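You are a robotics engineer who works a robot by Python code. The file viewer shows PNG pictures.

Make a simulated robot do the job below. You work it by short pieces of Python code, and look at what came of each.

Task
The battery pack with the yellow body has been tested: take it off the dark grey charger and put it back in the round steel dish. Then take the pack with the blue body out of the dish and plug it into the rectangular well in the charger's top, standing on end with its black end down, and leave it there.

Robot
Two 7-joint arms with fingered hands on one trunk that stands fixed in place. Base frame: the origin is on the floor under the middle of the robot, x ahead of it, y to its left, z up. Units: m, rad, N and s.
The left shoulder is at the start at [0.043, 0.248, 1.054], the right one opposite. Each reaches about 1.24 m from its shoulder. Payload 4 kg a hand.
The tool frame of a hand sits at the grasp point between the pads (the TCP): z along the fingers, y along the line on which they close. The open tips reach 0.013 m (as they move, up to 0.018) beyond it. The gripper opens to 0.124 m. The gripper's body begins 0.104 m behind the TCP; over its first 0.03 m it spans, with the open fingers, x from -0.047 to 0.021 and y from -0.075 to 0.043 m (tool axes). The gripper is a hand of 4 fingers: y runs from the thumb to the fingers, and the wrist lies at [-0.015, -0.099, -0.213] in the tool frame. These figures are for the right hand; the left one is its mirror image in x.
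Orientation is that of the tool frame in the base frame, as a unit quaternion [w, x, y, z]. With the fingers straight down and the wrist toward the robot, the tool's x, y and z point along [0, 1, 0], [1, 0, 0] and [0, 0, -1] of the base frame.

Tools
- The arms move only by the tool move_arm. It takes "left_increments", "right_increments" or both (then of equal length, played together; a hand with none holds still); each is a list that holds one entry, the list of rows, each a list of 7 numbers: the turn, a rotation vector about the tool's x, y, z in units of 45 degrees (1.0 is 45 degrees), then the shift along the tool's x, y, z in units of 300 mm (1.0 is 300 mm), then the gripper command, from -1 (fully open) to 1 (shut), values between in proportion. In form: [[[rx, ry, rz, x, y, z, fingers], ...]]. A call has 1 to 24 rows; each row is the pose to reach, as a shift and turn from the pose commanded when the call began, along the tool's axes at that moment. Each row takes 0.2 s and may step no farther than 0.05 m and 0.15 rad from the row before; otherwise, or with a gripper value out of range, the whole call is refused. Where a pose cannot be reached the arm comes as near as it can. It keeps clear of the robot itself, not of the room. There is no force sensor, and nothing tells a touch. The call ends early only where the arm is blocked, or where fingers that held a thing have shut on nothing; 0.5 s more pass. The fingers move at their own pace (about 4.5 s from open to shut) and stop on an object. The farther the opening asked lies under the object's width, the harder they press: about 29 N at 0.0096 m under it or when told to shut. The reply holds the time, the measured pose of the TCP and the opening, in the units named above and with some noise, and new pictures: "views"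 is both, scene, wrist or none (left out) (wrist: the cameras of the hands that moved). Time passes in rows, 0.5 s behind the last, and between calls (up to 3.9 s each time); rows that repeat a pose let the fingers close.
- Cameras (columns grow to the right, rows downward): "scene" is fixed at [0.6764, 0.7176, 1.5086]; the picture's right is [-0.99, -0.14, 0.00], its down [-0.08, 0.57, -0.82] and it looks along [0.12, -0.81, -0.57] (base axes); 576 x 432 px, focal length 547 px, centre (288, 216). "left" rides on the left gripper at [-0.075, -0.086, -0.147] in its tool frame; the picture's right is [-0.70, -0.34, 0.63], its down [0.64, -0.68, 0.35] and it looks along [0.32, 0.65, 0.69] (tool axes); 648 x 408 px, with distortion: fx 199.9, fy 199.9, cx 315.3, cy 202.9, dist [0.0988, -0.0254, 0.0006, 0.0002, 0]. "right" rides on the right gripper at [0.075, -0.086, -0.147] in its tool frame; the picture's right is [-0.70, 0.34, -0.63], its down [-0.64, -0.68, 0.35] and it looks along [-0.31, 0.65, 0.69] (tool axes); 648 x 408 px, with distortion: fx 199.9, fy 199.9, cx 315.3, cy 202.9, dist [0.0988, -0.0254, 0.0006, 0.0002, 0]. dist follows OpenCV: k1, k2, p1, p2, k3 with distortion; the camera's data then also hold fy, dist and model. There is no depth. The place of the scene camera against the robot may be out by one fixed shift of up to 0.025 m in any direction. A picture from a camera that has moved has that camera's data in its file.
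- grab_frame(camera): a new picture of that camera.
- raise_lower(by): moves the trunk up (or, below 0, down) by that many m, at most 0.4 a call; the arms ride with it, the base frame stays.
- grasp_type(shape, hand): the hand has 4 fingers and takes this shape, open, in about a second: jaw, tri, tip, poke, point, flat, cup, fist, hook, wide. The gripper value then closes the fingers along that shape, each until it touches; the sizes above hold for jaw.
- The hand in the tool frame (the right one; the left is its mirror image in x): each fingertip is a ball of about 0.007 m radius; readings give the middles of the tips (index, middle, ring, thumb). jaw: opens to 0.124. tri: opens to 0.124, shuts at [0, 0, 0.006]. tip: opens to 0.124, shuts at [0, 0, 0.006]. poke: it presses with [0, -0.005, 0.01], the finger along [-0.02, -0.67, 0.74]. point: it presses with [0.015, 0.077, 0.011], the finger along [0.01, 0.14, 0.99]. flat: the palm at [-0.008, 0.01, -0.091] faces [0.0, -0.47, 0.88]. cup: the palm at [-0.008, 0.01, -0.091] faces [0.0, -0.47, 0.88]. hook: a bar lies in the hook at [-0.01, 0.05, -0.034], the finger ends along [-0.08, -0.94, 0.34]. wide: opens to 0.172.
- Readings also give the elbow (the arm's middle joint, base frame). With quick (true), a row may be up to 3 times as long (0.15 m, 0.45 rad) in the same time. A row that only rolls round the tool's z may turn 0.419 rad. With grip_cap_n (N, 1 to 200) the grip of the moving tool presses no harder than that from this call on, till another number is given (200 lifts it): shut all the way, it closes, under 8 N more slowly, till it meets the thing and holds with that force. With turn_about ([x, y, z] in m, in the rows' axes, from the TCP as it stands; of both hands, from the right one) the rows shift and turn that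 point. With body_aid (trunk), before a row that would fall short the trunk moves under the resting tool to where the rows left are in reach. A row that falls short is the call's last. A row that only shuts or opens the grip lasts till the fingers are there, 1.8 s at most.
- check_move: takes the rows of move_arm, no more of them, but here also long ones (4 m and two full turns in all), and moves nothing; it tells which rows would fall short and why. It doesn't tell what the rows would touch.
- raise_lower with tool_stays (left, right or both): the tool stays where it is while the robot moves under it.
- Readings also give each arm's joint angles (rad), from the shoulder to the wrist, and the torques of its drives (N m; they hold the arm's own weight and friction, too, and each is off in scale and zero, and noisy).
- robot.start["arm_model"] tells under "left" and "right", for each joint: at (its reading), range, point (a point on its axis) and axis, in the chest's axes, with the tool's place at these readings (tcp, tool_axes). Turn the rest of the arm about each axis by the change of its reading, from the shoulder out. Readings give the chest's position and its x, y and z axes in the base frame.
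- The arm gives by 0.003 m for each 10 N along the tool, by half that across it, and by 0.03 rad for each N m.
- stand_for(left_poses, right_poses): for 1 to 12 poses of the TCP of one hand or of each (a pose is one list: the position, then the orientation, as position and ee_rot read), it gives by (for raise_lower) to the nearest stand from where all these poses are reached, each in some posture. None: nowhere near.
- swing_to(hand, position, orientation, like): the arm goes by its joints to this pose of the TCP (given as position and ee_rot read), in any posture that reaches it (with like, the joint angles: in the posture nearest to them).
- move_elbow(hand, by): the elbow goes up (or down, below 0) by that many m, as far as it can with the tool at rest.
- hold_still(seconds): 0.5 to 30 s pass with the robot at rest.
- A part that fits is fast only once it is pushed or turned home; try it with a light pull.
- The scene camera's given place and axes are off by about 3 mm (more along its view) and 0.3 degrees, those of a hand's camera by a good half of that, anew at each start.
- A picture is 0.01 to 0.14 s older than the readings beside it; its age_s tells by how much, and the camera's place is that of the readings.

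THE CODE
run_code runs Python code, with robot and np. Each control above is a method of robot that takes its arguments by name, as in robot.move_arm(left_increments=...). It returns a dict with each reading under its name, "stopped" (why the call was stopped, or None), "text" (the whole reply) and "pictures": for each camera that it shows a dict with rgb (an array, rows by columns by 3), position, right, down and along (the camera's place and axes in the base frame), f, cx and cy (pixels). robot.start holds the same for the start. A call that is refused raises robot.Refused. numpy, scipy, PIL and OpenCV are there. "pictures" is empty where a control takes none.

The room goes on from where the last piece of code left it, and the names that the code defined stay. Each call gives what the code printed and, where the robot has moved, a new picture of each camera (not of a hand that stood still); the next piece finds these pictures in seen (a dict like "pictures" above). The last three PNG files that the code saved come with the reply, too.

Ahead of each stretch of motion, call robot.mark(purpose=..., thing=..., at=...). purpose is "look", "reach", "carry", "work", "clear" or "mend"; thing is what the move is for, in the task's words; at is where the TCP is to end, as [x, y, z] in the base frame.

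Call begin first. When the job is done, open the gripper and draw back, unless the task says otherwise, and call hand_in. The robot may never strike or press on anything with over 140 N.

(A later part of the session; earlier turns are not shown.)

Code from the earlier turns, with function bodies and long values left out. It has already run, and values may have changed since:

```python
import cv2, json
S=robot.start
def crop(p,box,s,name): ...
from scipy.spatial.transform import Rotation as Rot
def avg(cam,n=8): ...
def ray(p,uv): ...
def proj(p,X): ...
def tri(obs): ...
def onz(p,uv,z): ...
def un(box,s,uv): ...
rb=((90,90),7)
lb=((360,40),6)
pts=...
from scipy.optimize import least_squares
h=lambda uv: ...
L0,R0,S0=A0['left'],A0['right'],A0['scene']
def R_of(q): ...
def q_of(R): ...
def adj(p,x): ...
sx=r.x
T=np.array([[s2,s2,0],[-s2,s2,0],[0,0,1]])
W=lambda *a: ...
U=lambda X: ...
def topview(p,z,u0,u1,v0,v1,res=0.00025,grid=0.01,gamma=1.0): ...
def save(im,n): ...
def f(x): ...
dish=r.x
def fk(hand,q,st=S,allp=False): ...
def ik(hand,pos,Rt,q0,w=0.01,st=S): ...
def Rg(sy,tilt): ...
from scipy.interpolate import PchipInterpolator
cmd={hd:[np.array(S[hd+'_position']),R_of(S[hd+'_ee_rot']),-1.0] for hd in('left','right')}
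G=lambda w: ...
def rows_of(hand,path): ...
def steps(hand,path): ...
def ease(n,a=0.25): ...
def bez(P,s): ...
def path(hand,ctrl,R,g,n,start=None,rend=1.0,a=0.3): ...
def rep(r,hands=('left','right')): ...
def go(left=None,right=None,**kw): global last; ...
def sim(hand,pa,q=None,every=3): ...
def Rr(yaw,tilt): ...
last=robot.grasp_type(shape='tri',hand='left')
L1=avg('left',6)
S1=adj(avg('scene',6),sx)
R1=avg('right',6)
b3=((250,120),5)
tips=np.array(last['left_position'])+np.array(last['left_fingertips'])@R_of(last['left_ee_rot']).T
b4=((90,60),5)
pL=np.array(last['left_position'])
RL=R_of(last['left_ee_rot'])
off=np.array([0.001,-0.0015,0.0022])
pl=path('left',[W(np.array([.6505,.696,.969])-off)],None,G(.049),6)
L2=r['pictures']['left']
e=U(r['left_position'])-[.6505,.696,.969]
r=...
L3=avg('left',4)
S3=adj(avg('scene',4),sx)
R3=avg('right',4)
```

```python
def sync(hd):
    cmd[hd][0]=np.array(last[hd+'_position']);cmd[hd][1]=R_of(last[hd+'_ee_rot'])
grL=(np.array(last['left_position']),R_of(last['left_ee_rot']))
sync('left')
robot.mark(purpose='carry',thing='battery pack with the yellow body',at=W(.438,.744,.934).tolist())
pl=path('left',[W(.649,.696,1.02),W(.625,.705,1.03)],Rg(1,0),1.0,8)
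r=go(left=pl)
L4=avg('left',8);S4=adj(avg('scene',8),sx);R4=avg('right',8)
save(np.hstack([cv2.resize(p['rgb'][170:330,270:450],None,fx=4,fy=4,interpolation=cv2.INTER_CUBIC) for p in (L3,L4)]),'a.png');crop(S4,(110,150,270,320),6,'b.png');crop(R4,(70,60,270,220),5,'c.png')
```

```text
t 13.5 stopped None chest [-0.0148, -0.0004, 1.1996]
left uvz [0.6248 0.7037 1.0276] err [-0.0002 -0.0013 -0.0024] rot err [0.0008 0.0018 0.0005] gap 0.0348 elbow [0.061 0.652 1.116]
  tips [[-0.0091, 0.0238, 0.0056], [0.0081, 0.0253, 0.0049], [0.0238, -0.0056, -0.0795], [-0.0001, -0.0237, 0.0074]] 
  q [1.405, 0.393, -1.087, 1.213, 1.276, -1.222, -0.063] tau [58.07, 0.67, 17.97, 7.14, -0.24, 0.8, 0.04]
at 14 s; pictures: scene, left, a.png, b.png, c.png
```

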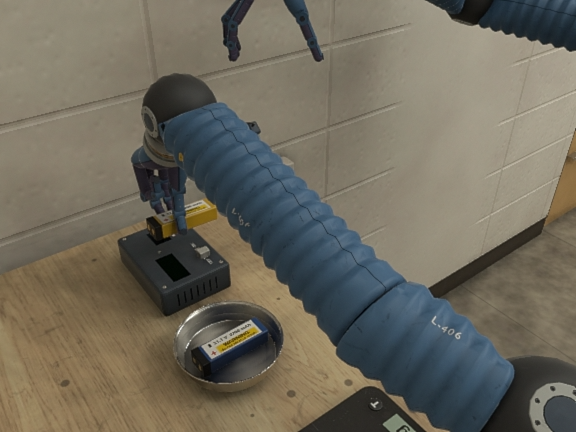

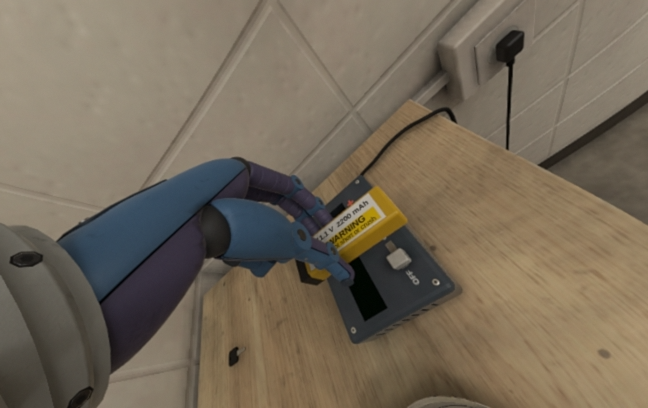

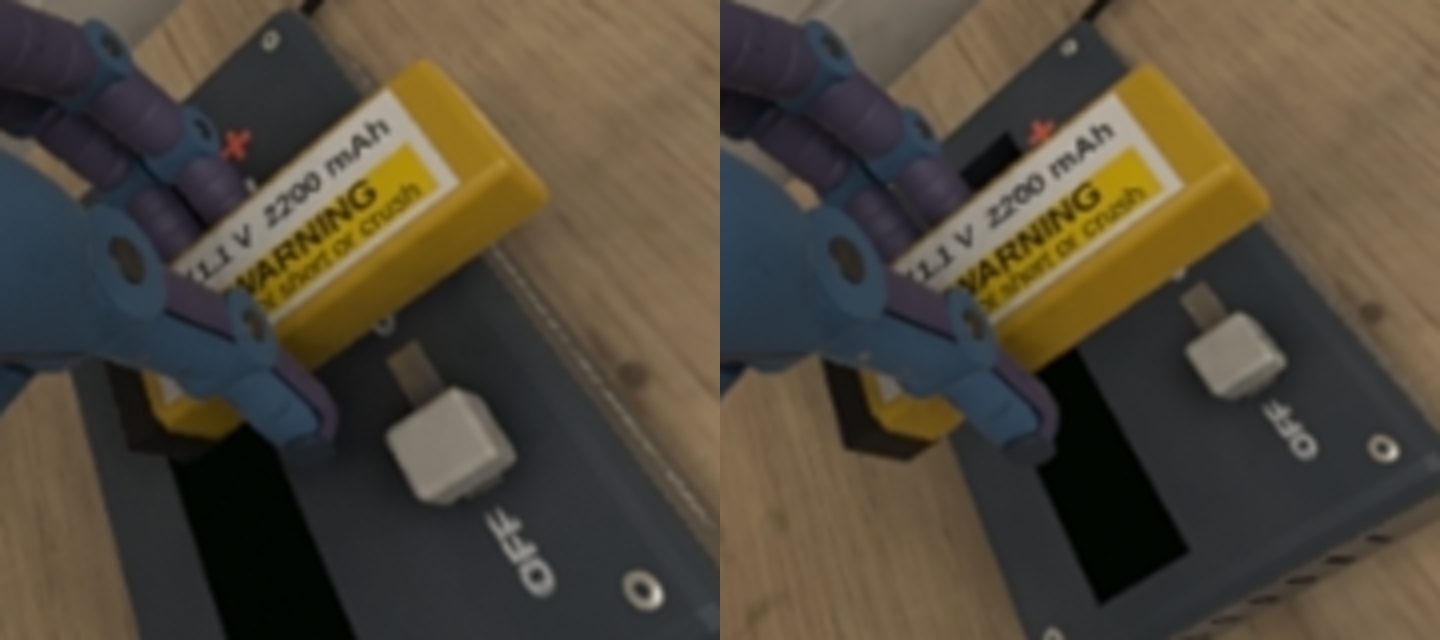

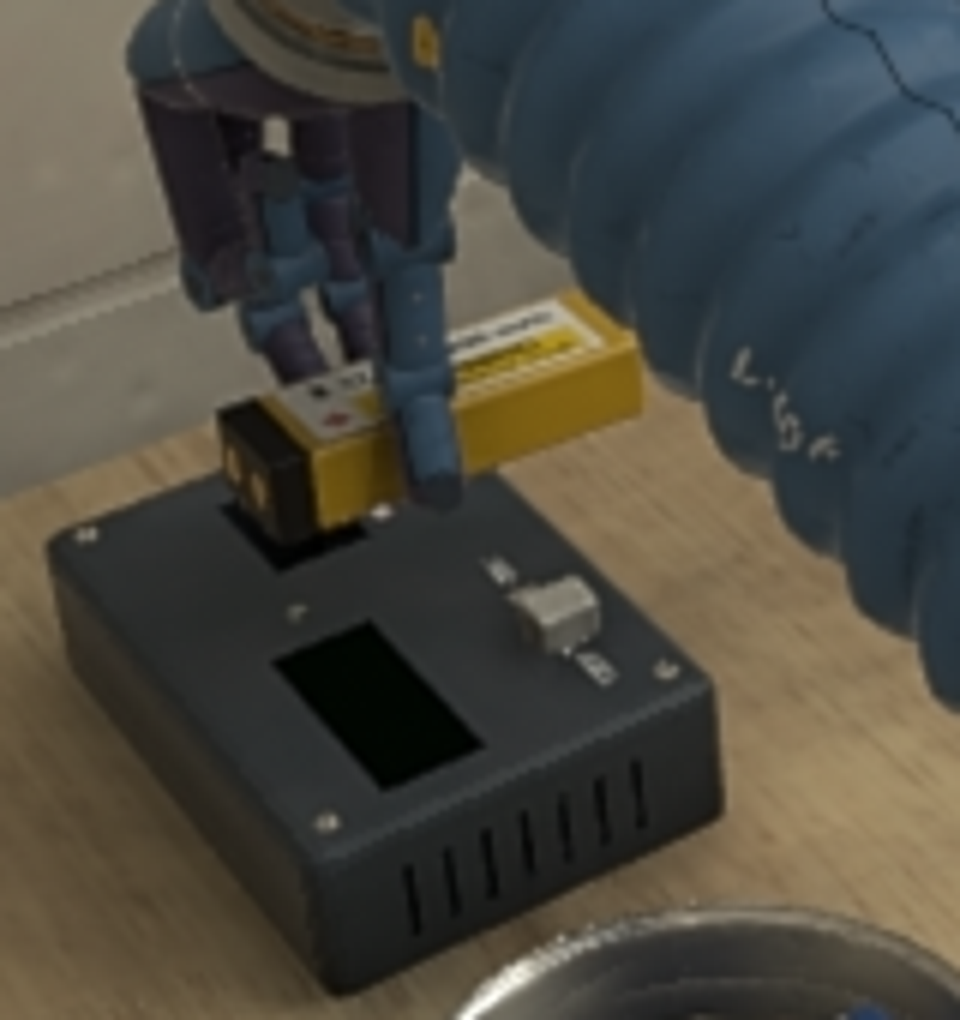

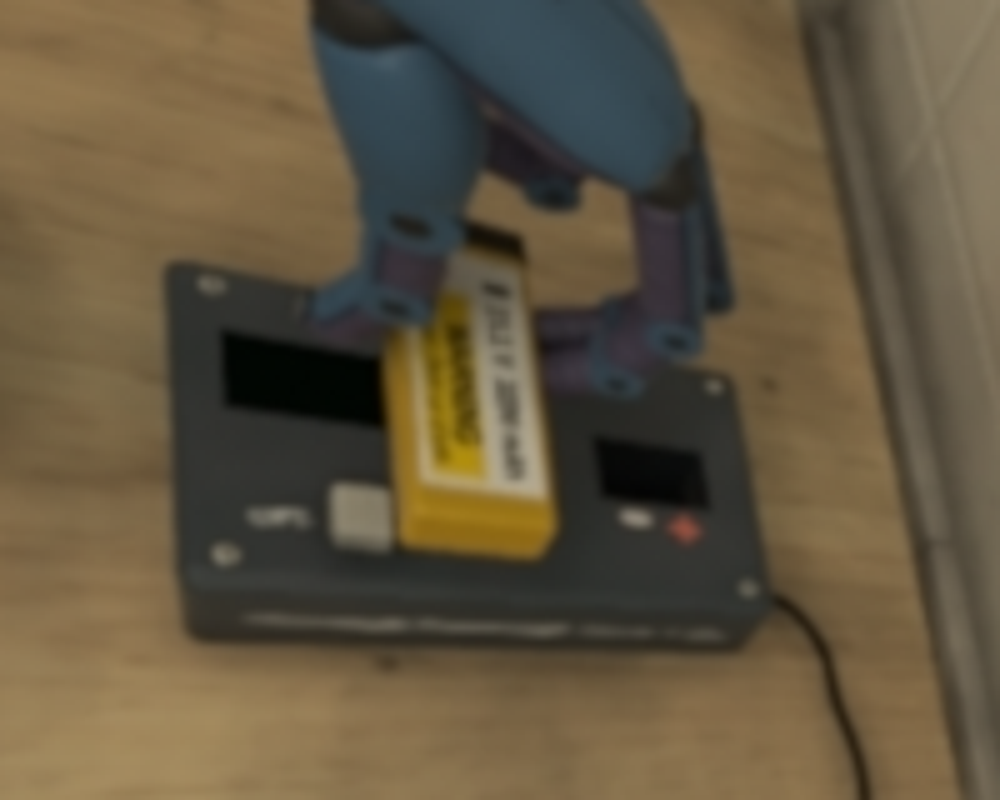

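```python
sync('right')
TB=20
tiltf=PchipInterpolator([0,.42,.68,1],[0,52,48,TB])
yawf=PchipInterpolator([0,.5,.9,1],[45,-80,-172,-180])
pre=W(.4435,.708,.934)-Rg(-1,TB)[:,2]*0.045
ctrlR=[cmd['right'][0],W(.62,.46,1.03),W(.46,.55,1.06),pre]
def prf(s,g): return (bez(ctrlR,s),Rr(float(yawf(s)),float(tiltf(s))),g)
prA=[prf(s*.5,G(.056)) for s in ease(22,.2)]
prB=[prf(.5+s*.5,G(.056)) for s in ease(20,.2)]
print(steps('right',prA+prB))
q=sim('right',prA+prB,None,4)
gp=W(.4435,.708,.934)
tilt2=PchipInterpolator([0,.3,.6,1],[TB,52,66,90-TB]);yaw2=PchipInterpolator([0,.2,.6,1],[-180,-160,-80,0])
pc=[(gp,Rg(-1,TB),1),(gp+[0,0,.06],Rg(-1,TB),1)]+[(bez([gp+[0,0,.06],W(.50,.70,1.10),W(.68,.70,1.10),W(.694,.699,1.05)],s),Rr(float(yaw2(s)),float(tilt2(s))),1) for s in np.linspace(0,1,25)[1:]]
print();q=sim('right',pc,q,3)
print(robot.check_move(right_increments=[rows_of('right',prA)])['text'])
print(robot.check_move(right_increments=[rows_of('right',(prA+prB)[1:31:2])])['text'])
```

```text
(np.float64(0.015067394617898976), 0.1589765482616686)
0 [0.69  0.464 1.214] [ 1.65  0.63 -1.17  1.64 -2.05  1.61 -2.24] 0.0 el [ 0.7  -0.05  1.23] wr [0.63 0.38 1.43]
4 [0.672 0.465 1.174] [ 1.54  0.68 -1.15  1.82 -2.27  1.6  -1.72] 0.0 el [ 0.7  -0.08  1.18] wr [0.59 0.35 1.36]
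8 [0.641 0.472 1.129] [ 1.38  0.66 -1.08  1.94 -2.43  1.72 -1.08] 0.0 el [ 0.7  -0.07  1.12] wr [0.54 0.34 1.3 ]
12 [0.607 0.486 1.096] [ 1.24  0.58 -0.96  1.96 -2.42  1.84 -0.57] 0.0 el [ 0.68 -0.04  1.06] wr [0.52 0.36 1.27]
16 [0.571 0.506 1.071] [ 1.13  0.45 -0.83  1.91 -2.3   1.96 -0.16] 0.0 el [0.64 0.01 1.  ] wr [0.51 0.39 1.26]
20 [0.547 0.523 1.058] [ 1.11  0.37 -0.77  1.84 -2.17  2.01  0.12] 0.0 el [0.62 0.04 0.98] wr [0.51 0.42 1.26]
24 [0.537 0.531 1.053] [ 1.1   0.33 -0.76  1.8  -2.11  2.01  0.25] 0.0 el [0.61 0.05 0.98] wr [0.52 0.43 1.26]
28 [0.502 0.566 1.036] [ 1.02  0.18 -0.61  1.68 -1.97  1.99  0.7 ] 0.0 el [0.56 0.1  0.94] wr [0.54 0.47 1.25]
32 [0.472 0.607 1.018] [ 0.95  0.04 -0.48  1.57 -1.94  1.9   1.12] 0.0 el [0.5  0.14 0.91] wr [0.55 0.51 1.22]
36 [0.452 0.654 0.997] [ 0.97 -0.07 -0.45  1.4  -1.99  1.85  1.44] 0.0 el [0.46 0.18 0.92] wr [0.55 0.57 1.19]
40 [0.444 0.692 0.977] [ 1.05 -0.14 -0.47  1.19 -2.03  1.85  1.56] 0.0 el [0.44 0.22 0.95] wr [0.54 0.63 1.18]
41 [0.444 0.693 0.976] [ 1.05 -0.14 -0.47  1.18 -2.03  1.85  1.57] 0.0 el [0.44 0.22 0.96] wr [0.54 0.63 1.18]

0 [0.444 0.708 0.934] [ 1.03 -0.15 -0.49  1.11 -2.05  1.79  1.5 ] 0.0 el [0.44 0.22 0.95] wr [0.54 0.65 1.14]
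3 [0.46  0.706 1.018] [ 1.08 -0.12 -0.45  1.21 -2.    1.81  1.39] 0.0 el [0.46 0.22 0.97] wr [0.56 0.62 1.22]
6 [0.492 0.704 1.047] [ 1.08 -0.06 -0.46  1.27 -1.98  1.78  1.07] 0.0 el [0.48 0.2  0.97] wr [0.58 0.59 1.23]
9 [0.53  0.702 1.067] [ 1.13  0.02 -0.53  1.29 -2.    1.78  0.7 ] 0.0 el [0.52 0.18 0.99] wr [0.59 0.58 1.25]
12 [0.571 0.701 1.078] [ 1.18  0.11 -0.66  1.33 -2.1   1.73  0.31] 0.0 el [0.56 0.15 1.01] wr [0.59 0.56 1.27]
15 [0.611 0.7   1.082] [ 1.22  0.21 -0.81  1.39 -2.25  1.61 -0.02] 0.0 el [0.59 0.12 1.03] wr [0.58 0.55 1.26]
18 [0.647 0.7   1.08 ] [ 1.25  0.3  -0.94  1.45 -2.43  1.46 -0.27] 0.0 el [0.62 0.09 1.04] wr [0.58 0.53 1.23]
21 [0.675 0.699 1.071] [ 1.26  0.38 -1.08  1.49 -2.64  1.26 -0.46] 0.0 el [0.64 0.06 1.05] wr [0.58 0.52 1.19]
24 [0.691 0.699 1.056] [ 1.36  0.47 -1.35  1.51 -2.86  1.01 -0.47] 0.0002 el [0.66 0.02 1.09] wr [0.59 0.5  1.13]
25 [0.694 0.699 1.05 ] [ 1.88  0.38 -2.16  1.52 -2.86  0.83  0.15] 0.0042 el [0.65 0.06 1.31] wr [0.59 0.49 1.11]
every row is in reach
right fingertips at the last pose, as now bent (base frame): [[0.744, -0.056, 1.003], [0.731, -0.046, 1.0], [0.715, -0.039, 1.0], [0.778, 0.023, 1.111]]
every row is in reach
right fingertips at the last pose, as now bent (base frame): [[0.705, 0.06, 0.985], [0.7, 0.074, 0.993], [0.693, 0.086, 1.004], [0.813, 0.054, 1.071]]
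at 14 s; pictures: scene
```

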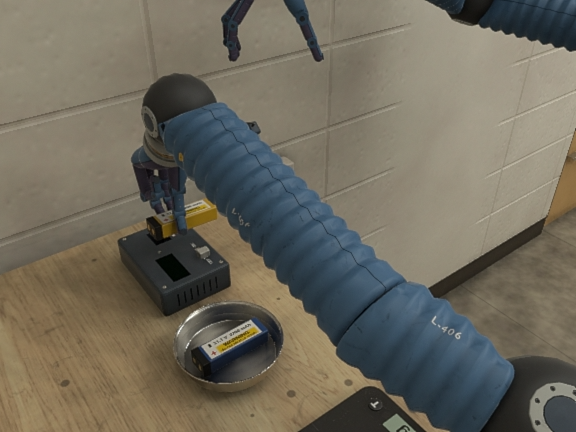

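```python
def ik3(hand,pos,Rt,q0,j3,st):
    def f(q):
        p,R=fk(hand,q,st);return np.r_[(p-pos)*3,Rot.from_matrix(R@Rt.T).as_rotvec(),q[2]-j3]
    return least_squares(f,q0).x
for nm,st in(('now',last),('low',S)):
  for tl in(55,60,65,70):
    for z in(1.04,.985):
        q=np.array([1.2,.3,-.6,1.5,-2.8,1.2,-.8]);o=[]
        for j3 in(-.6,-.9,-1.2,-1.5,-1.8,-2.1):
            q=ik3('right',W(.694,.699,z),Rg(1,tl),q,j3,st);o.append('%.2f/%.2f/z%.2f'%(q[4],q[5],fk('right',q,st,True)[2][3][2]))
        print(nm,tl,z,o)
```

```text
now 55 1.04 ['-3.08/1.22/z0.91', '-2.92/1.19/z0.98', '-2.79/1.13/z1.06', '-2.68/1.05/z1.15', '-2.59/0.96/z1.23', '-2.51/0.84/z1.32']
now 55 0.985 ['-3.12/1.15/z0.88', '-2.98/1.13/z0.95', '-2.86/1.09/z1.03', '-2.76/1.02/z1.11', '-2.67/0.94/z1.20', '-2.60/0.84/z1.28']
now 60 1.04 ['-3.10/1.14/z0.90', '-2.97/1.12/z0.97', '-2.86/1.07/z1.05', '-2.77/1.01/z1.14', '-2.69/0.93/z1.22', '-2.64/0.83/z1.31']
now 60 0.985 ['-3.15/1.07/z0.87', '-3.03/1.06/z0.94', '-2.93/1.03/z1.02', '-2.85/0.98/z1.10', '-2.78/0.92/z1.19', '-2.73/0.84/z1.27']
now 65 1.04 ['-3.13/1.06/z0.89', '-3.03/1.05/z0.96', '-2.94/1.01/z1.04', '-2.87/0.97/z1.13', '-2.81/0.91/z1.21', '-2.76/0.84/z1.30']
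now 65 0.985 ['-3.18/0.99/z0.86', '-3.09/0.99/z0.93', '-3.01/0.97/z1.01', '-2.95/0.94/z1.09', '-2.90/0.90/z1.18', '-2.85/0.84/z1.26']
now 70 1.04 ['-3.17/0.98/z0.88', '-3.09/0.98/z0.95', '-3.03/0.96/z1.03', '-2.97/0.93/z1.12', '-2.93/0.89/z1.20', '-2.89/0.85/z1.29']
now 70 0.985 ['-3.22/0.91/z0.85', '-3.16/0.92/z0.92', '-3.11/0.92/z1.00', '-3.06/0.90/z1.08', '-3.02/0.88/z1.17', '-2.98/0.86/z1.25']
low 55 1.04 ['-2.97/1.42/z0.84', '-2.77/1.35/z0.92', '-2.61/1.26/z1.01', '-2.48/1.14/z1.09', '-2.37/1.01/z1.18', '-2.27/0.86/z1.27']
low 55 0.985 ['-3.01/1.37/z0.81', '-2.83/1.31/z0.88', '-2.68/1.23/z0.97', '-2.56/1.13/z1.06', '-2.46/1.01/z1.15', '-2.38/0.87/z1.23']
low 60 1.04 ['-2.99/1.35/z0.83', '-2.82/1.29/z0.91', '-2.68/1.20/z1.00', '-2.57/1.10/z1.08', '-2.47/0.98/z1.17', '-2.40/0.85/z1.26']
low 60 0.985 ['-3.03/1.29/z0.79', '-2.88/1.24/z0.87', '-2.75/1.17/z0.96', '-2.65/1.08/z1.05', '-2.56/0.98/z1.14', '-2.50/0.86/z1.23']
low 65 1.04 ['-3.01/1.27/z0.82', '-2.87/1.22/z0.90', '-2.75/1.15/z0.98', '-2.66/1.06/z1.07', '-2.58/0.96/z1.16', '-2.53/0.84/z1.25']
low 65 0.985 ['-3.06/1.21/z0.78', '-2.93/1.17/z0.86', '-2.82/1.12/z0.95', '-2.74/1.04/z1.04', '-2.67/0.96/z1.13', '-2.63/0.86/z1.22']
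low 70 1.04 ['-3.05/1.19/z0.80', '-2.92/1.15/z0.88', '-2.83/1.09/z0.97', '-2.75/1.02/z1.06', '-2.70/0.94/z1.15', '-2.66/0.85/z1.24']
low 70 0.985 ['-3.09/1.13/z0.77', '-2.99/1.11/z0.85', '-2.90/1.06/z0.94', '-2.84/1.01/z1.03', '-2.79/0.94/z1.12', '-2.75/0.87/z1.20']
at 14 s; pictures: none, as the robot has not moved
```

```python
TB=22
tiltf=PchipInterpolator([0,.42,.68,1],[0,52,48,TB])
pre=W(.4435,.708,.934)-Rg(-1,TB)[:,2]*0.045
robot.mark(purpose='reach',thing='pack with the blue body',at=W(.4435,.706,.932).tolist())
last=robot.grasp_type(shape='tri',hand='right');sync('right')
ctrlR=[cmd['right'][0],W(.62,.46,1.03),W(.46,.55,1.06),pre]
prA=[prf(s*.5,G(.056)) for s in ease(24,.2)]
pl=path('left',[W(.45,.735,1.05),W(.25,.744,1.02)],Rg(1,0),1.0,18);pl+=[pl[-1]]*6
print(steps('right',prA),steps('left',pl))
robot.mark(purpose='carry',thing='battery pack with the yellow body',at=W(.25,.744,1.02).tolist())
r=go(left=pl,right=prA)
L5=avg('left',8);S5=adj(avg('scene',8),sx);R5=avg('right',8)
```

```text
(np.float64(0.013799099901504335), 0.14459015304102868) (np.float64(0.030037258787571405), 1.8078417692981938e-20)
t 17.7 stopped stopped in row 15 (left hand): the held thing left the tool; the commanded pose is now the measured one chest [-0.0174, 0.0028, 1.1986]
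left uvz [0.2845 0.7439 1.0261] err [ 0.0345 -0.0001  0.0061] rot err [ 0.0003 -0.0045  0.0005] gap 0.0068 elbow [-0.273  0.688  1.107]
  tips [[-0.0086, 0.0132, 0.0038], [0.0099, 0.0144, 0.0039], [0.0244, -0.0115, -0.0696], [0.0006, -0.0046, 0.0063]] 
  q [1.199, 1.037, -0.948, 1.845, 1.473, -1.227, -0.063] tau [38.27, 9.2, 18.28, 4.02, -0.24, 0.73, 0.02]
right uvz [0.6045 0.4873 1.0938] err [ 0.0578 -0.0358  0.0363] rot err [-0.0669 -0.6149  0.5222] gap 0.0548 elbow [ 0.689 -0.06   1.103]
  tips [[0.0085, 0.0349, 0.0046], [-0.0093, 0.0344, 0.0051], [-0.0227, -0.0098, -0.0667], [0.0004, -0.0347, 0.0058]] 
  q [1.349, 0.635, -1.1, 1.972, -2.328, 1.772, -0.466] tau [59.27, -0.15, 10.75, 8.4, -0.51, -0.14, -0.01]
time_s: 17.7
left_position: [0.7272, 0.3249, 1.0261]
left_ee_rot: [0.002, 0.924, 0.383, 0.001]
left_finger_gap: 0.0068
left_shape: tri
left_fingertips: [[-0.0086, 0.0132, 0.0038], [0.0099, 0.0144, 0.0039], [0.0244, -0.0115, -0.0696], [0.0006, -0.0046, 0.0063]]
left_joint angles: [1.199, 1.037, -0.948, 1.845, 1.473, -1.227, -0.063]
left_joint torques: [38.27, 9.2, 18.28, 4.02, -0.24, 0.73, 0.02]
left_elbow: [0.2937, 0.6791, 1.1068]
right_position: [0.772, -0.0829, 1.0938]
right_ee_rot: [-0.255, 0.911, 0.089, 0.312]
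right_finger_gap: 0.0548
right_shape: tri
right_fingertips: [[0.0085, 0.0349, 0.0046], [-0.0093, 0.0344, 0.0051], [-0.0227, -0.0098, -0.0667], [0.0004, -0.0347, 0.0058]]
right_joint angles: [1.349, 0.635, -1.1, 1.972, -2.328, 1.772, -0.466]
right_joint torques: [59.27, -0.15, 10.75, 8.4, -0.51, -0.14, -0.01]
right_elbow: [0.4446, -0.5297, 1.1031]
left joints allow a turn about the tool's z of: [2.967, -2.967]
right joints allow a turn about the tool's z of: [4.538, -3.665]
trunk travel left (down, up): [-0.357, 0.121]
chest position: [-0.0174, 0.0028, 1.1986]
chest axes: [[0.9991, -0.0008, -0.0413], [0.0007, 1.0, -0.0022], [0.0413, 0.0022, 0.9991]]
stopped in row 15 (left hand): the held thing left the tool; the commanded pose is now the measured one
at 18 s; pictures: scene, right, left
```

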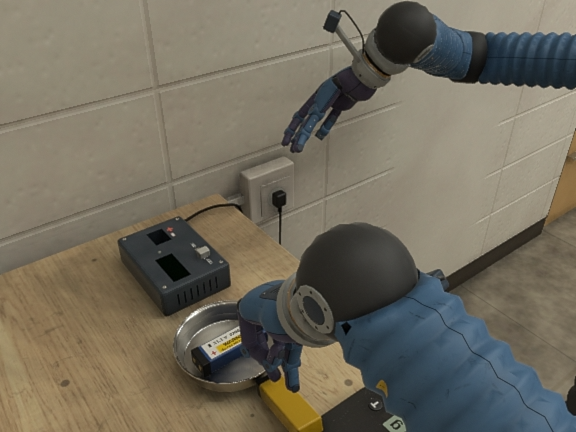

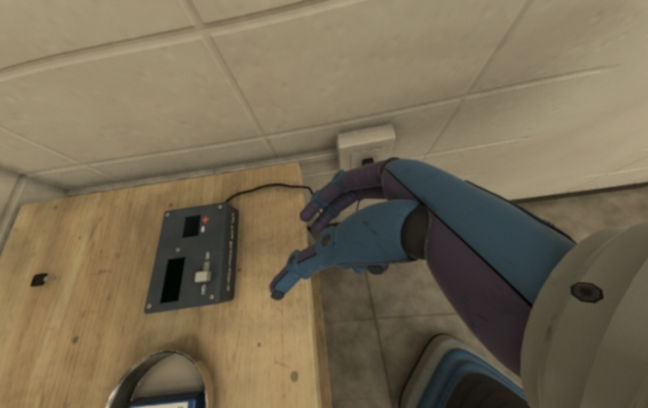

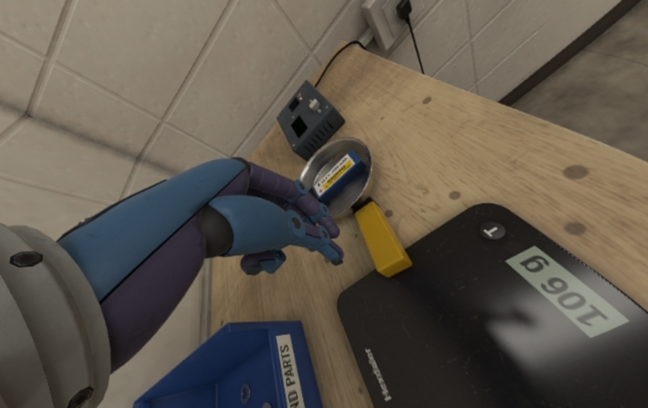

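```python
sync('left');sync('right')
def zoom(p,box,s,gamma=1):
    im=cv2.resize(p['rgb'][box[1]:box[3],box[0]:box[2]],None,fx=s,fy=s,interpolation=cv2.INTER_CUBIC)
    return (255*(im/255.)**gamma).astype(np.uint8)
g3=cv2.cvtColor(zoom(L3,(280,170,420,300),8),7);g4=cv2.cvtColor(zoom(L4,(280,170,420,300),8),7)
save(np.dstack([g3,g4,g4]),'a.png')
save(np.hstack([zoom(R3,(130,80,230,200),8,.7),zoom(R4,(120,65,220,185),8,.7)]),'b.png')
save(np.hstack([zoom(L5,(280,120,440,300),5),zoom(S5,(220,282,350,432),6)]),'c.png')
```

```text
at 18 s; pictures: a.png, b.png, c.png
```

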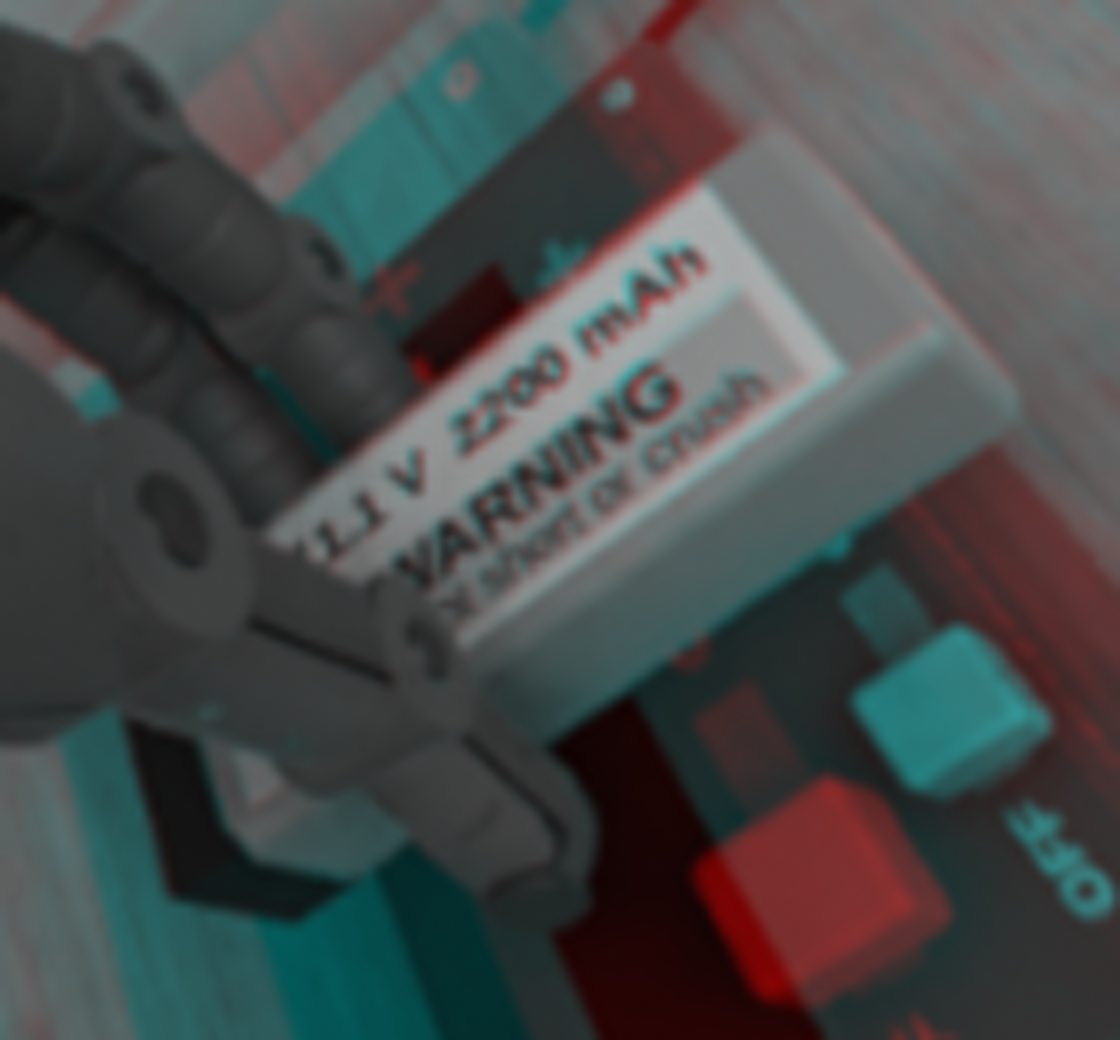

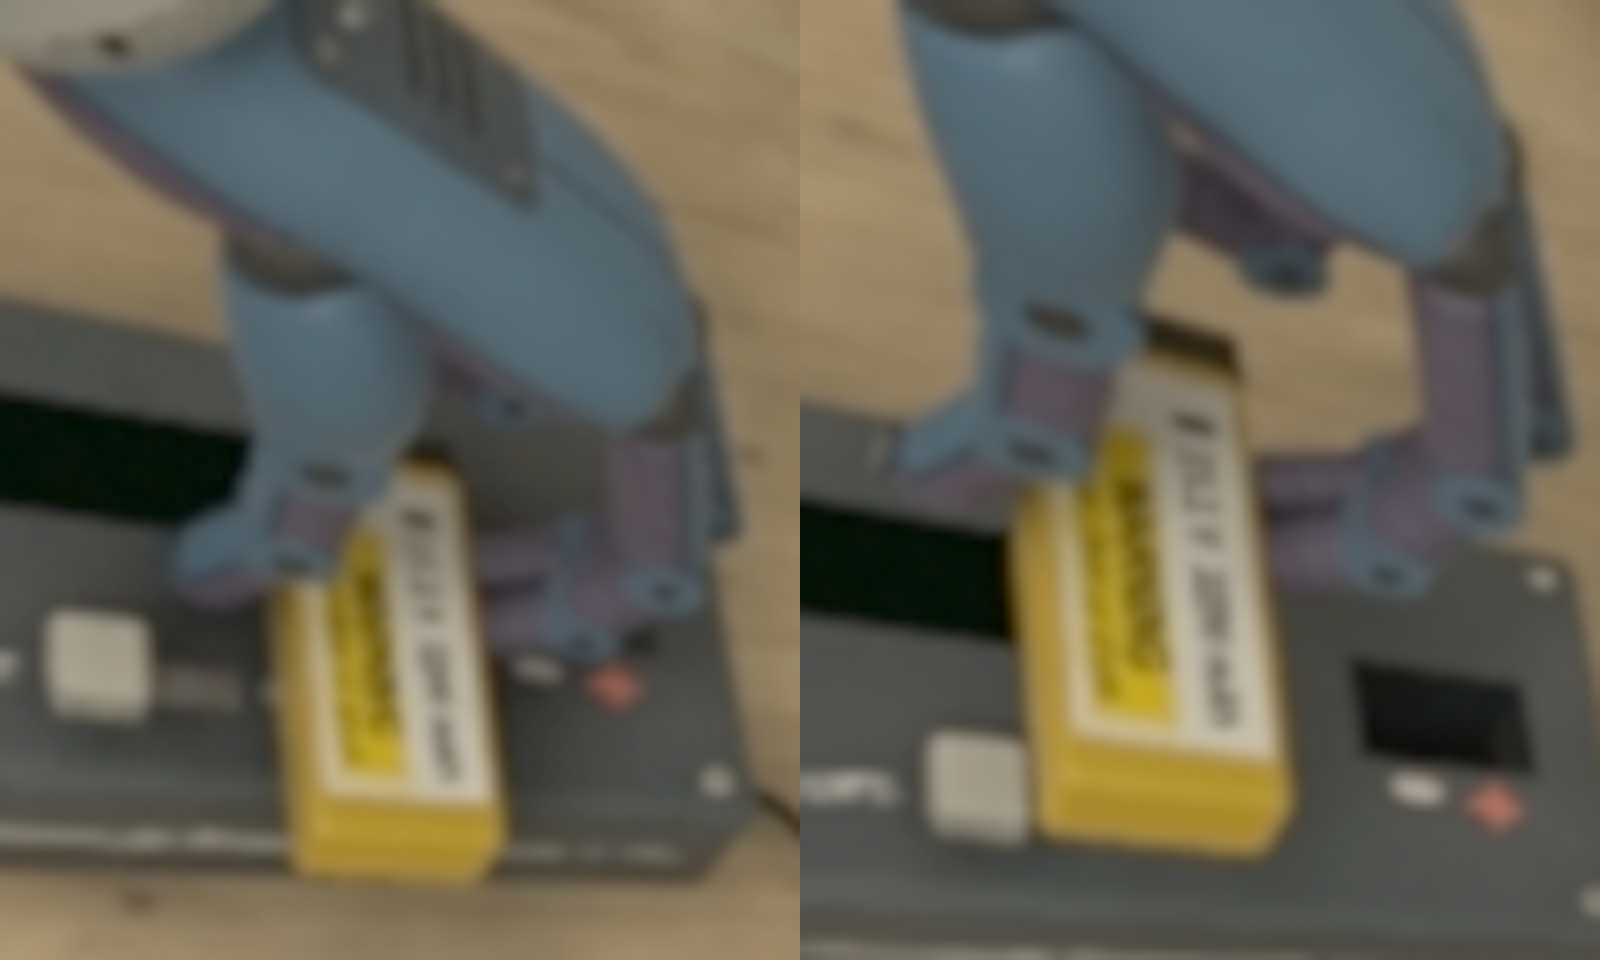

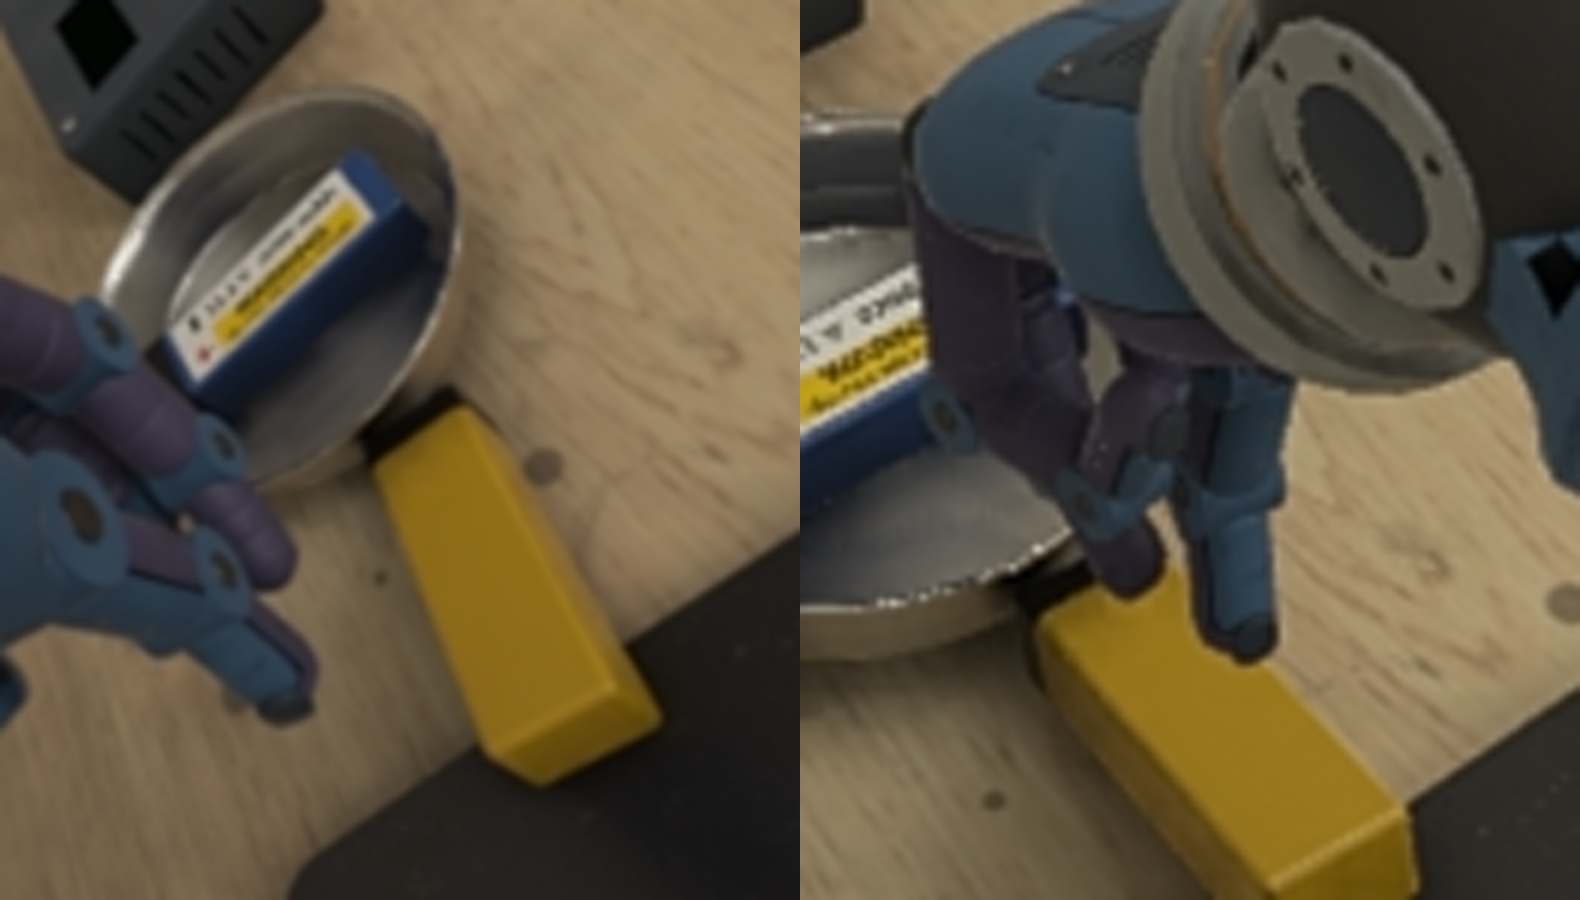

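```python
from scipy.ndimage import map_coordinates, gaussian_filter
def gray(p): return gaussian_filter(p['rgb'].astype(float).mean(2),0.5)
def samp(g,px): return map_coordinates(g,[px[:,1],px[:,0]],order=3,mode='nearest')
uu,vv=np.meshgrid(np.arange(.6362,.6665,.0004),np.arange(.633,.690,.0004))
X=np.stack([uu.ravel(),vv.ravel(),np.full(uu.size,.9737)],1)
X=X[(X[:,1]<.676+(X[:,0]-.636)*.7)]
c0=np.array([.652,.696,.9737])
def fitrel(Pa,Pb):
    ga,gb=gray(Pa),gray(Pb);ref=samp(ga,proj(Pa,X@T.T))
    def f(x):
        Y=Rot.from_rotvec(x[3:6]).apply(X-c0)+c0+x[:3]
        return samp(gb,proj(Pa,Y@T.T))*x[6]+x[7]-ref
    r=least_squares(f,[0,0,0,0,0,0,1,0],x_scale=[.001]*3+[.02]*3+[.1,5])
    return r.x[:3]*1000,np.degrees(r.x[3:6]),r.fun.std()
print(fitrel(L3,L2));print(fitrel(L3,L4))
p4=W(.6248,.7037,1.0276);Rt=Rg(1,0)
for k,a,b,c in [('thumb IP',(430,650),(295,563),(1025,452)),('thumb MCP',(172,520),(325,476),(1058,320)),('index DIP',(325,255),(580,643),(1385,573)),('index PIP',(143,93),(662,590),(1480,505))]:
    Xa_,e=tri([(L3,un((280,170),8,a)),(R3,un((130,80),8,b))]);Xb,e2=tri([(L4,un((280,170),8,a)),(R4,un((120,65),8,(c[0]-800,c[1])))])
    print(k,grL[1].T@(Xa_-grL[0]),e,Rt.T@(Xb-p4),e2)
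```

```text
(array([-1.2478, -0.3077,  0.2712]), array([ 0.2687, -1.465 ,  0.8421]), np.float64(2.779987428942915))
(array([ 0.1639, -0.0484, -0.2567]), array([2.251 , 0.5521, 0.0267]), np.float64(2.8065761504751863))
thumb IP [-0.0115 -0.0145 -0.0181] [0.0011, 0.0011] [-0.0119 -0.0159 -0.0195] [0.0005, 0.0005]
thumb MCP [-0.0158 -0.0142 -0.0577] [0.0009, 0.0009] [-0.0148 -0.0141 -0.0576] [0.0007, 0.0007]
index DIP [-0.0188  0.037  -0.0124] [0.0007, 0.0007] [-0.0179  0.0368 -0.0127] [0.0007, 0.0007]
index PIP [-0.0201  0.0467 -0.041 ] [0.0012, 0.0012] [-0.0193  0.0467 -0.0412] [0.001, 0.001]
at 18 s; pictures: none, as the robot has not moved
```

```python
for k,a,c in [('lab near-right',(708,188),(1275-800,760)),('lab near-left',(847,372),(1077-800,735))]:
    Xb,e2=tri([(L4,un((280,170),8,a)),(R4,un((120,65),8,c))]);print(k,Rt.T@(Xb-p4),e2)
def overlay(p,box,s,segs=[],balls=[],gamma=.8):
    im=np.ascontiguousarray(zoom(p,box,s,gamma));f=lambda X:((proj(p,X)-box[:2]+.5)*s-.5)
    for a,b,*col in segs:
        cv2.polylines(im,[(f(np.linspace(a,b,12))*16).astype(np.int32)],False,col[0] if col else(0,255,0),1,cv2.LINE_AA,4)
    for c,r_ in balls:
        d=c-p['position'];d/=np.linalg.norm(d);e1=np.cross(d,[.3,.2,1]);e1/=np.linalg.norm(e1);e2=np.cross(d,e1)
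        cv2.polylines(im,[(f(np.array([c+r_*(np.cos(t)*e1+np.sin(t)*e2) for t in np.linspace(0,6.283,30)]))*16).astype(np.int32)],True,(255,0,0),1,cv2.LINE_AA,4)
    return im
import itertools
def boxsegs(c,R,hs,col=(0,255,0)):
    V=[np.array(s) for s in itertools.product([-1,1],repeat=3)]
    return [(c+R@(a*hs),c+R@(b*hs),col) for a,b in itertools.combinations(V,2) if np.abs(a-b).sum()==2]
HS=np.array([.017,.0525,.012])
tp=np.array([[-0.0091, 0.0238, 0.0056], [0.0087, 0.0252, 0.0049], [-0.0001, -0.0237, 0.0074]])
bl=[(grL[0]+grL[1]@t,.007) for t in tp];sg=boxsegs(W(.653,.682,.9613),T,HS)
save(overlay(L3,(280,170,420,300),8,sg,bl),'a.png')
save(np.hstack([overlay(R3,(130,80,230,200),8,sg,bl),overlay(S3,(130,170,230,290),8,sg,bl)]),'b.png')
bl=[(np.array(last['left_position'])+R_of(last['left_ee_rot'])@t,.007) for t in np.array(last['left_fingertips'])]
save(np.hstack([overlay(L5,(280,180,380,290),8,[],bl),overlay(L1,(280,180,380,290+20),8,[],[(t,.007) for t in tips])[160:]]),'c.png')
```

```text
lab near-right [-0.0561  0.017  -0.001 ] [0.0005, 0.0005]
lab near-left [-0.0562 -0.0111 -0.003 ] [0.0, 0.0]
at 18 s; pictures: a.png, b.png, c.png
```

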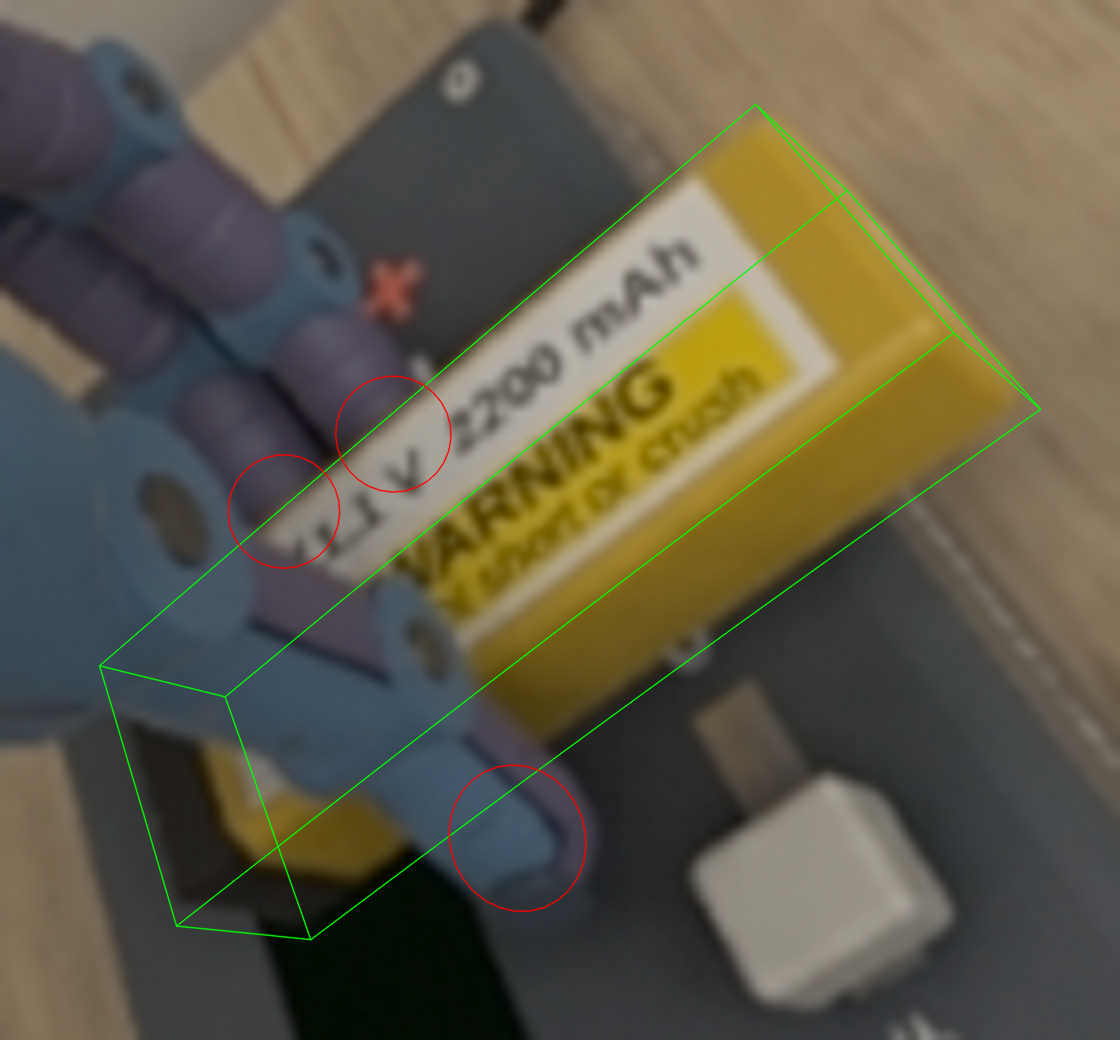

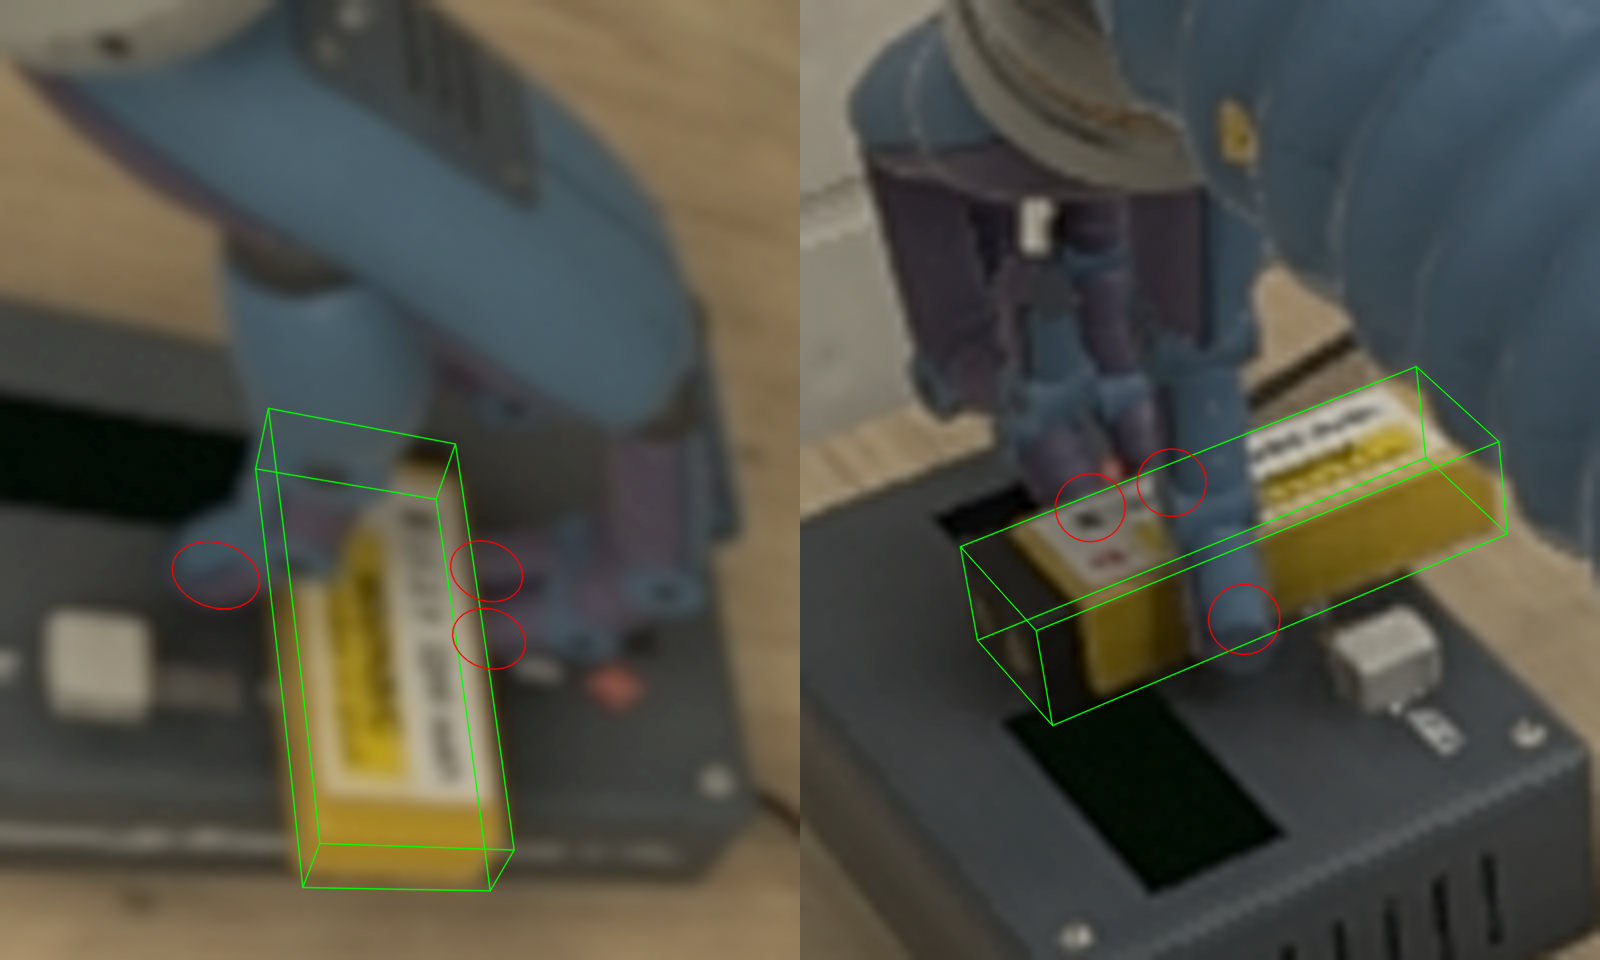

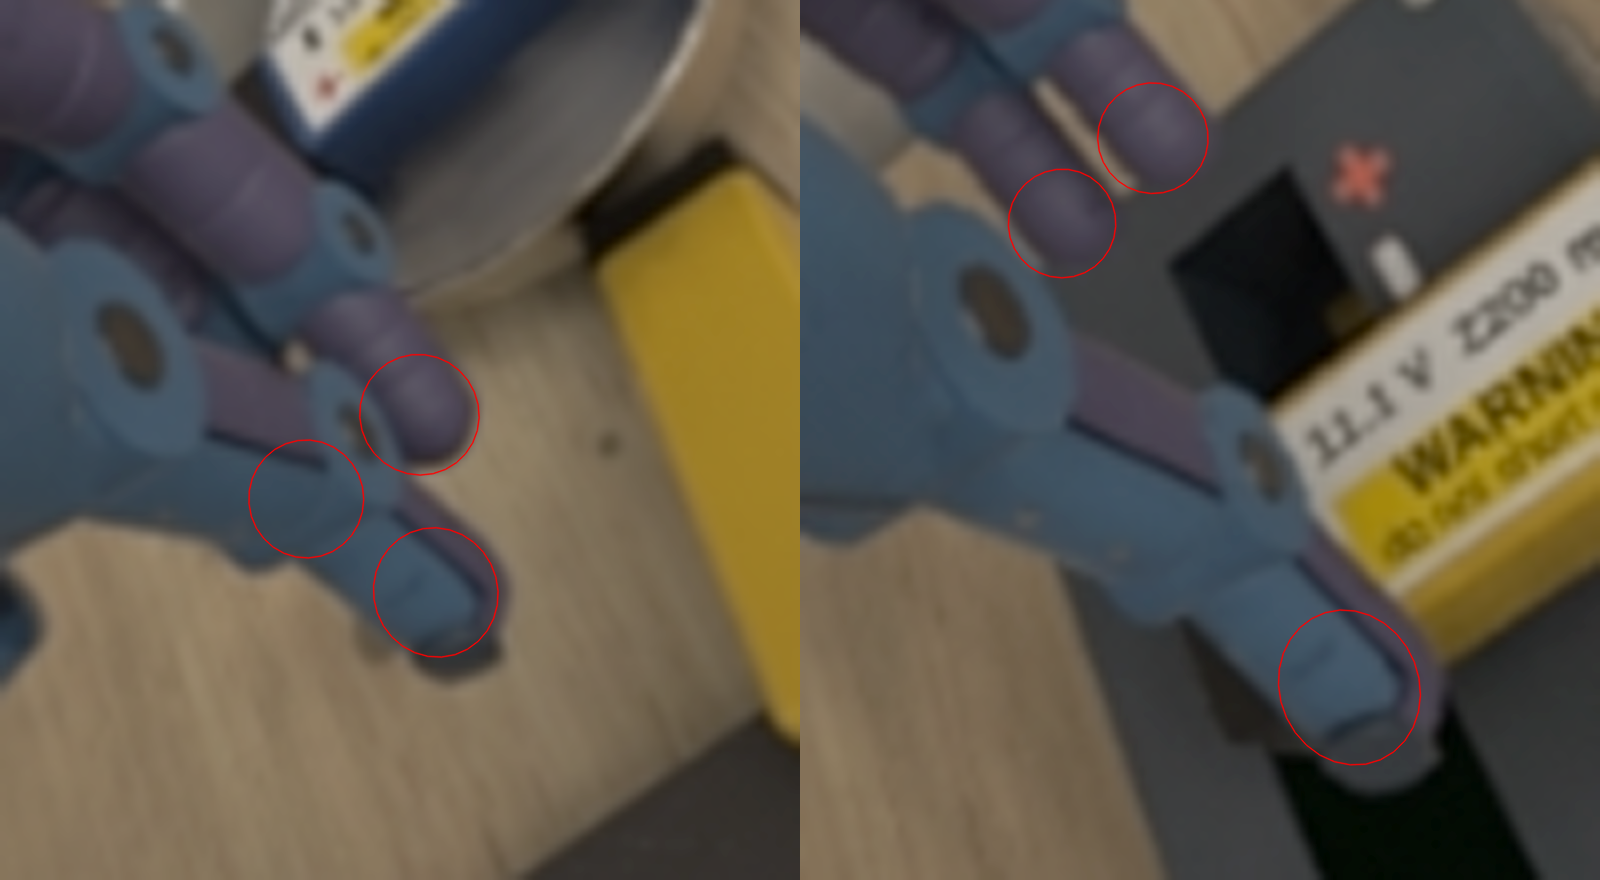

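```python
HS=np.array([.0168,.0525,.012])
a,b,c=.016,.0515,.0113
bl5=((280,120),5);bs5=((220,282),6)
# pack axes: x right (seen from the tail), y to the black end, z up
ob=[(L5,un(*bl5,(470,405)),(a,.0425,c)),(L5,un(*bl5,(375,462)),(-a,.0425,c)),(L5,un(*bl5,(613,683)),(a,-b,c)),(L5,un(*bl5,(488,757)),(-a,-b,c)),(L5,un(*bl5,(661,718)),(a,-b,-c)),(L5,un(*bl5,(540,785)),(-a,-b,-c)),(L5,un(*bl5,(452,385)),(a,b,c)),(L5,un(*bl5,(360,438)),(-a,b,c)),
(S5,un(*bs5,(235,635)),(-a,.0425,c)),(S5,un(*bs5,(607,810)),(a,-b,c)),(S5,un(*bs5,(470,885)),(-a,-b,c)),(S5,un(*bs5,(618,888)),(a,-b,-c)),(S5,un(*bs5,(212,595)),(-a,b,c))]
def fitpose(ob,c0,R0_):
    def f(x):
        R=Rot.from_rotvec(x[3:]).as_matrix()@R0_
        return np.concatenate([proj(p,x[:3]+R@np.array(m))[0]-uv for p,uv,m in ob])
    r=least_squares(f,np.r_[c0,0,0,0]);print('res',r.fun.round(1))
    return r.x[:3],Rot.from_rotvec(r.x[3:]).as_matrix()@R0_
cy,Ry=fitpose(ob,W(.31,.72,.92),T@Rot.from_rotvec([0,0,-np.pi/2]).as_matrix())
print(U(cy),T.T@Ry)
ring=lambda r_,z:[(W(dish[0]+r_*np.cos(t),dish[1]+r_*np.sin(t),z),W(dish[0]+r_*np.cos(t+.2),dish[1]+r_*np.sin(t+.2),z),(255,0,255)) for t in np.arange(0,6.3,.2)]
sg=boxsegs(cy,Ry,HS)+boxsegs(W(.4405,.730,.923),T,HS)+ring(dish[3],dish[2])
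save(np.hstack([overlay(L5,(280,120,440,300),5,sg),overlay(S5,(160,282,350,432),6,sg)]),'a.png')
crop(R5,(130,180,270,330),7,'b.png')
```

```text
res [-1.3  0.3  0.1  1.5  0.7  0.5  0.7 -0.7  0.9  0.8  0.7 -0.1  0.2  0.4
  1.5  2.3 -0.1 -3.1 -1.3 -1.  -1.2 -0.4 -1.1  0.   0.5 -0.2]
[0.3193 0.7217 0.9186] [[-0.0882  0.972   0.2177]
 [-0.9959 -0.0907  0.0012]
 [ 0.0209 -0.2167  0.976 ]]
at 18 s; pictures: a.png, b.png
```

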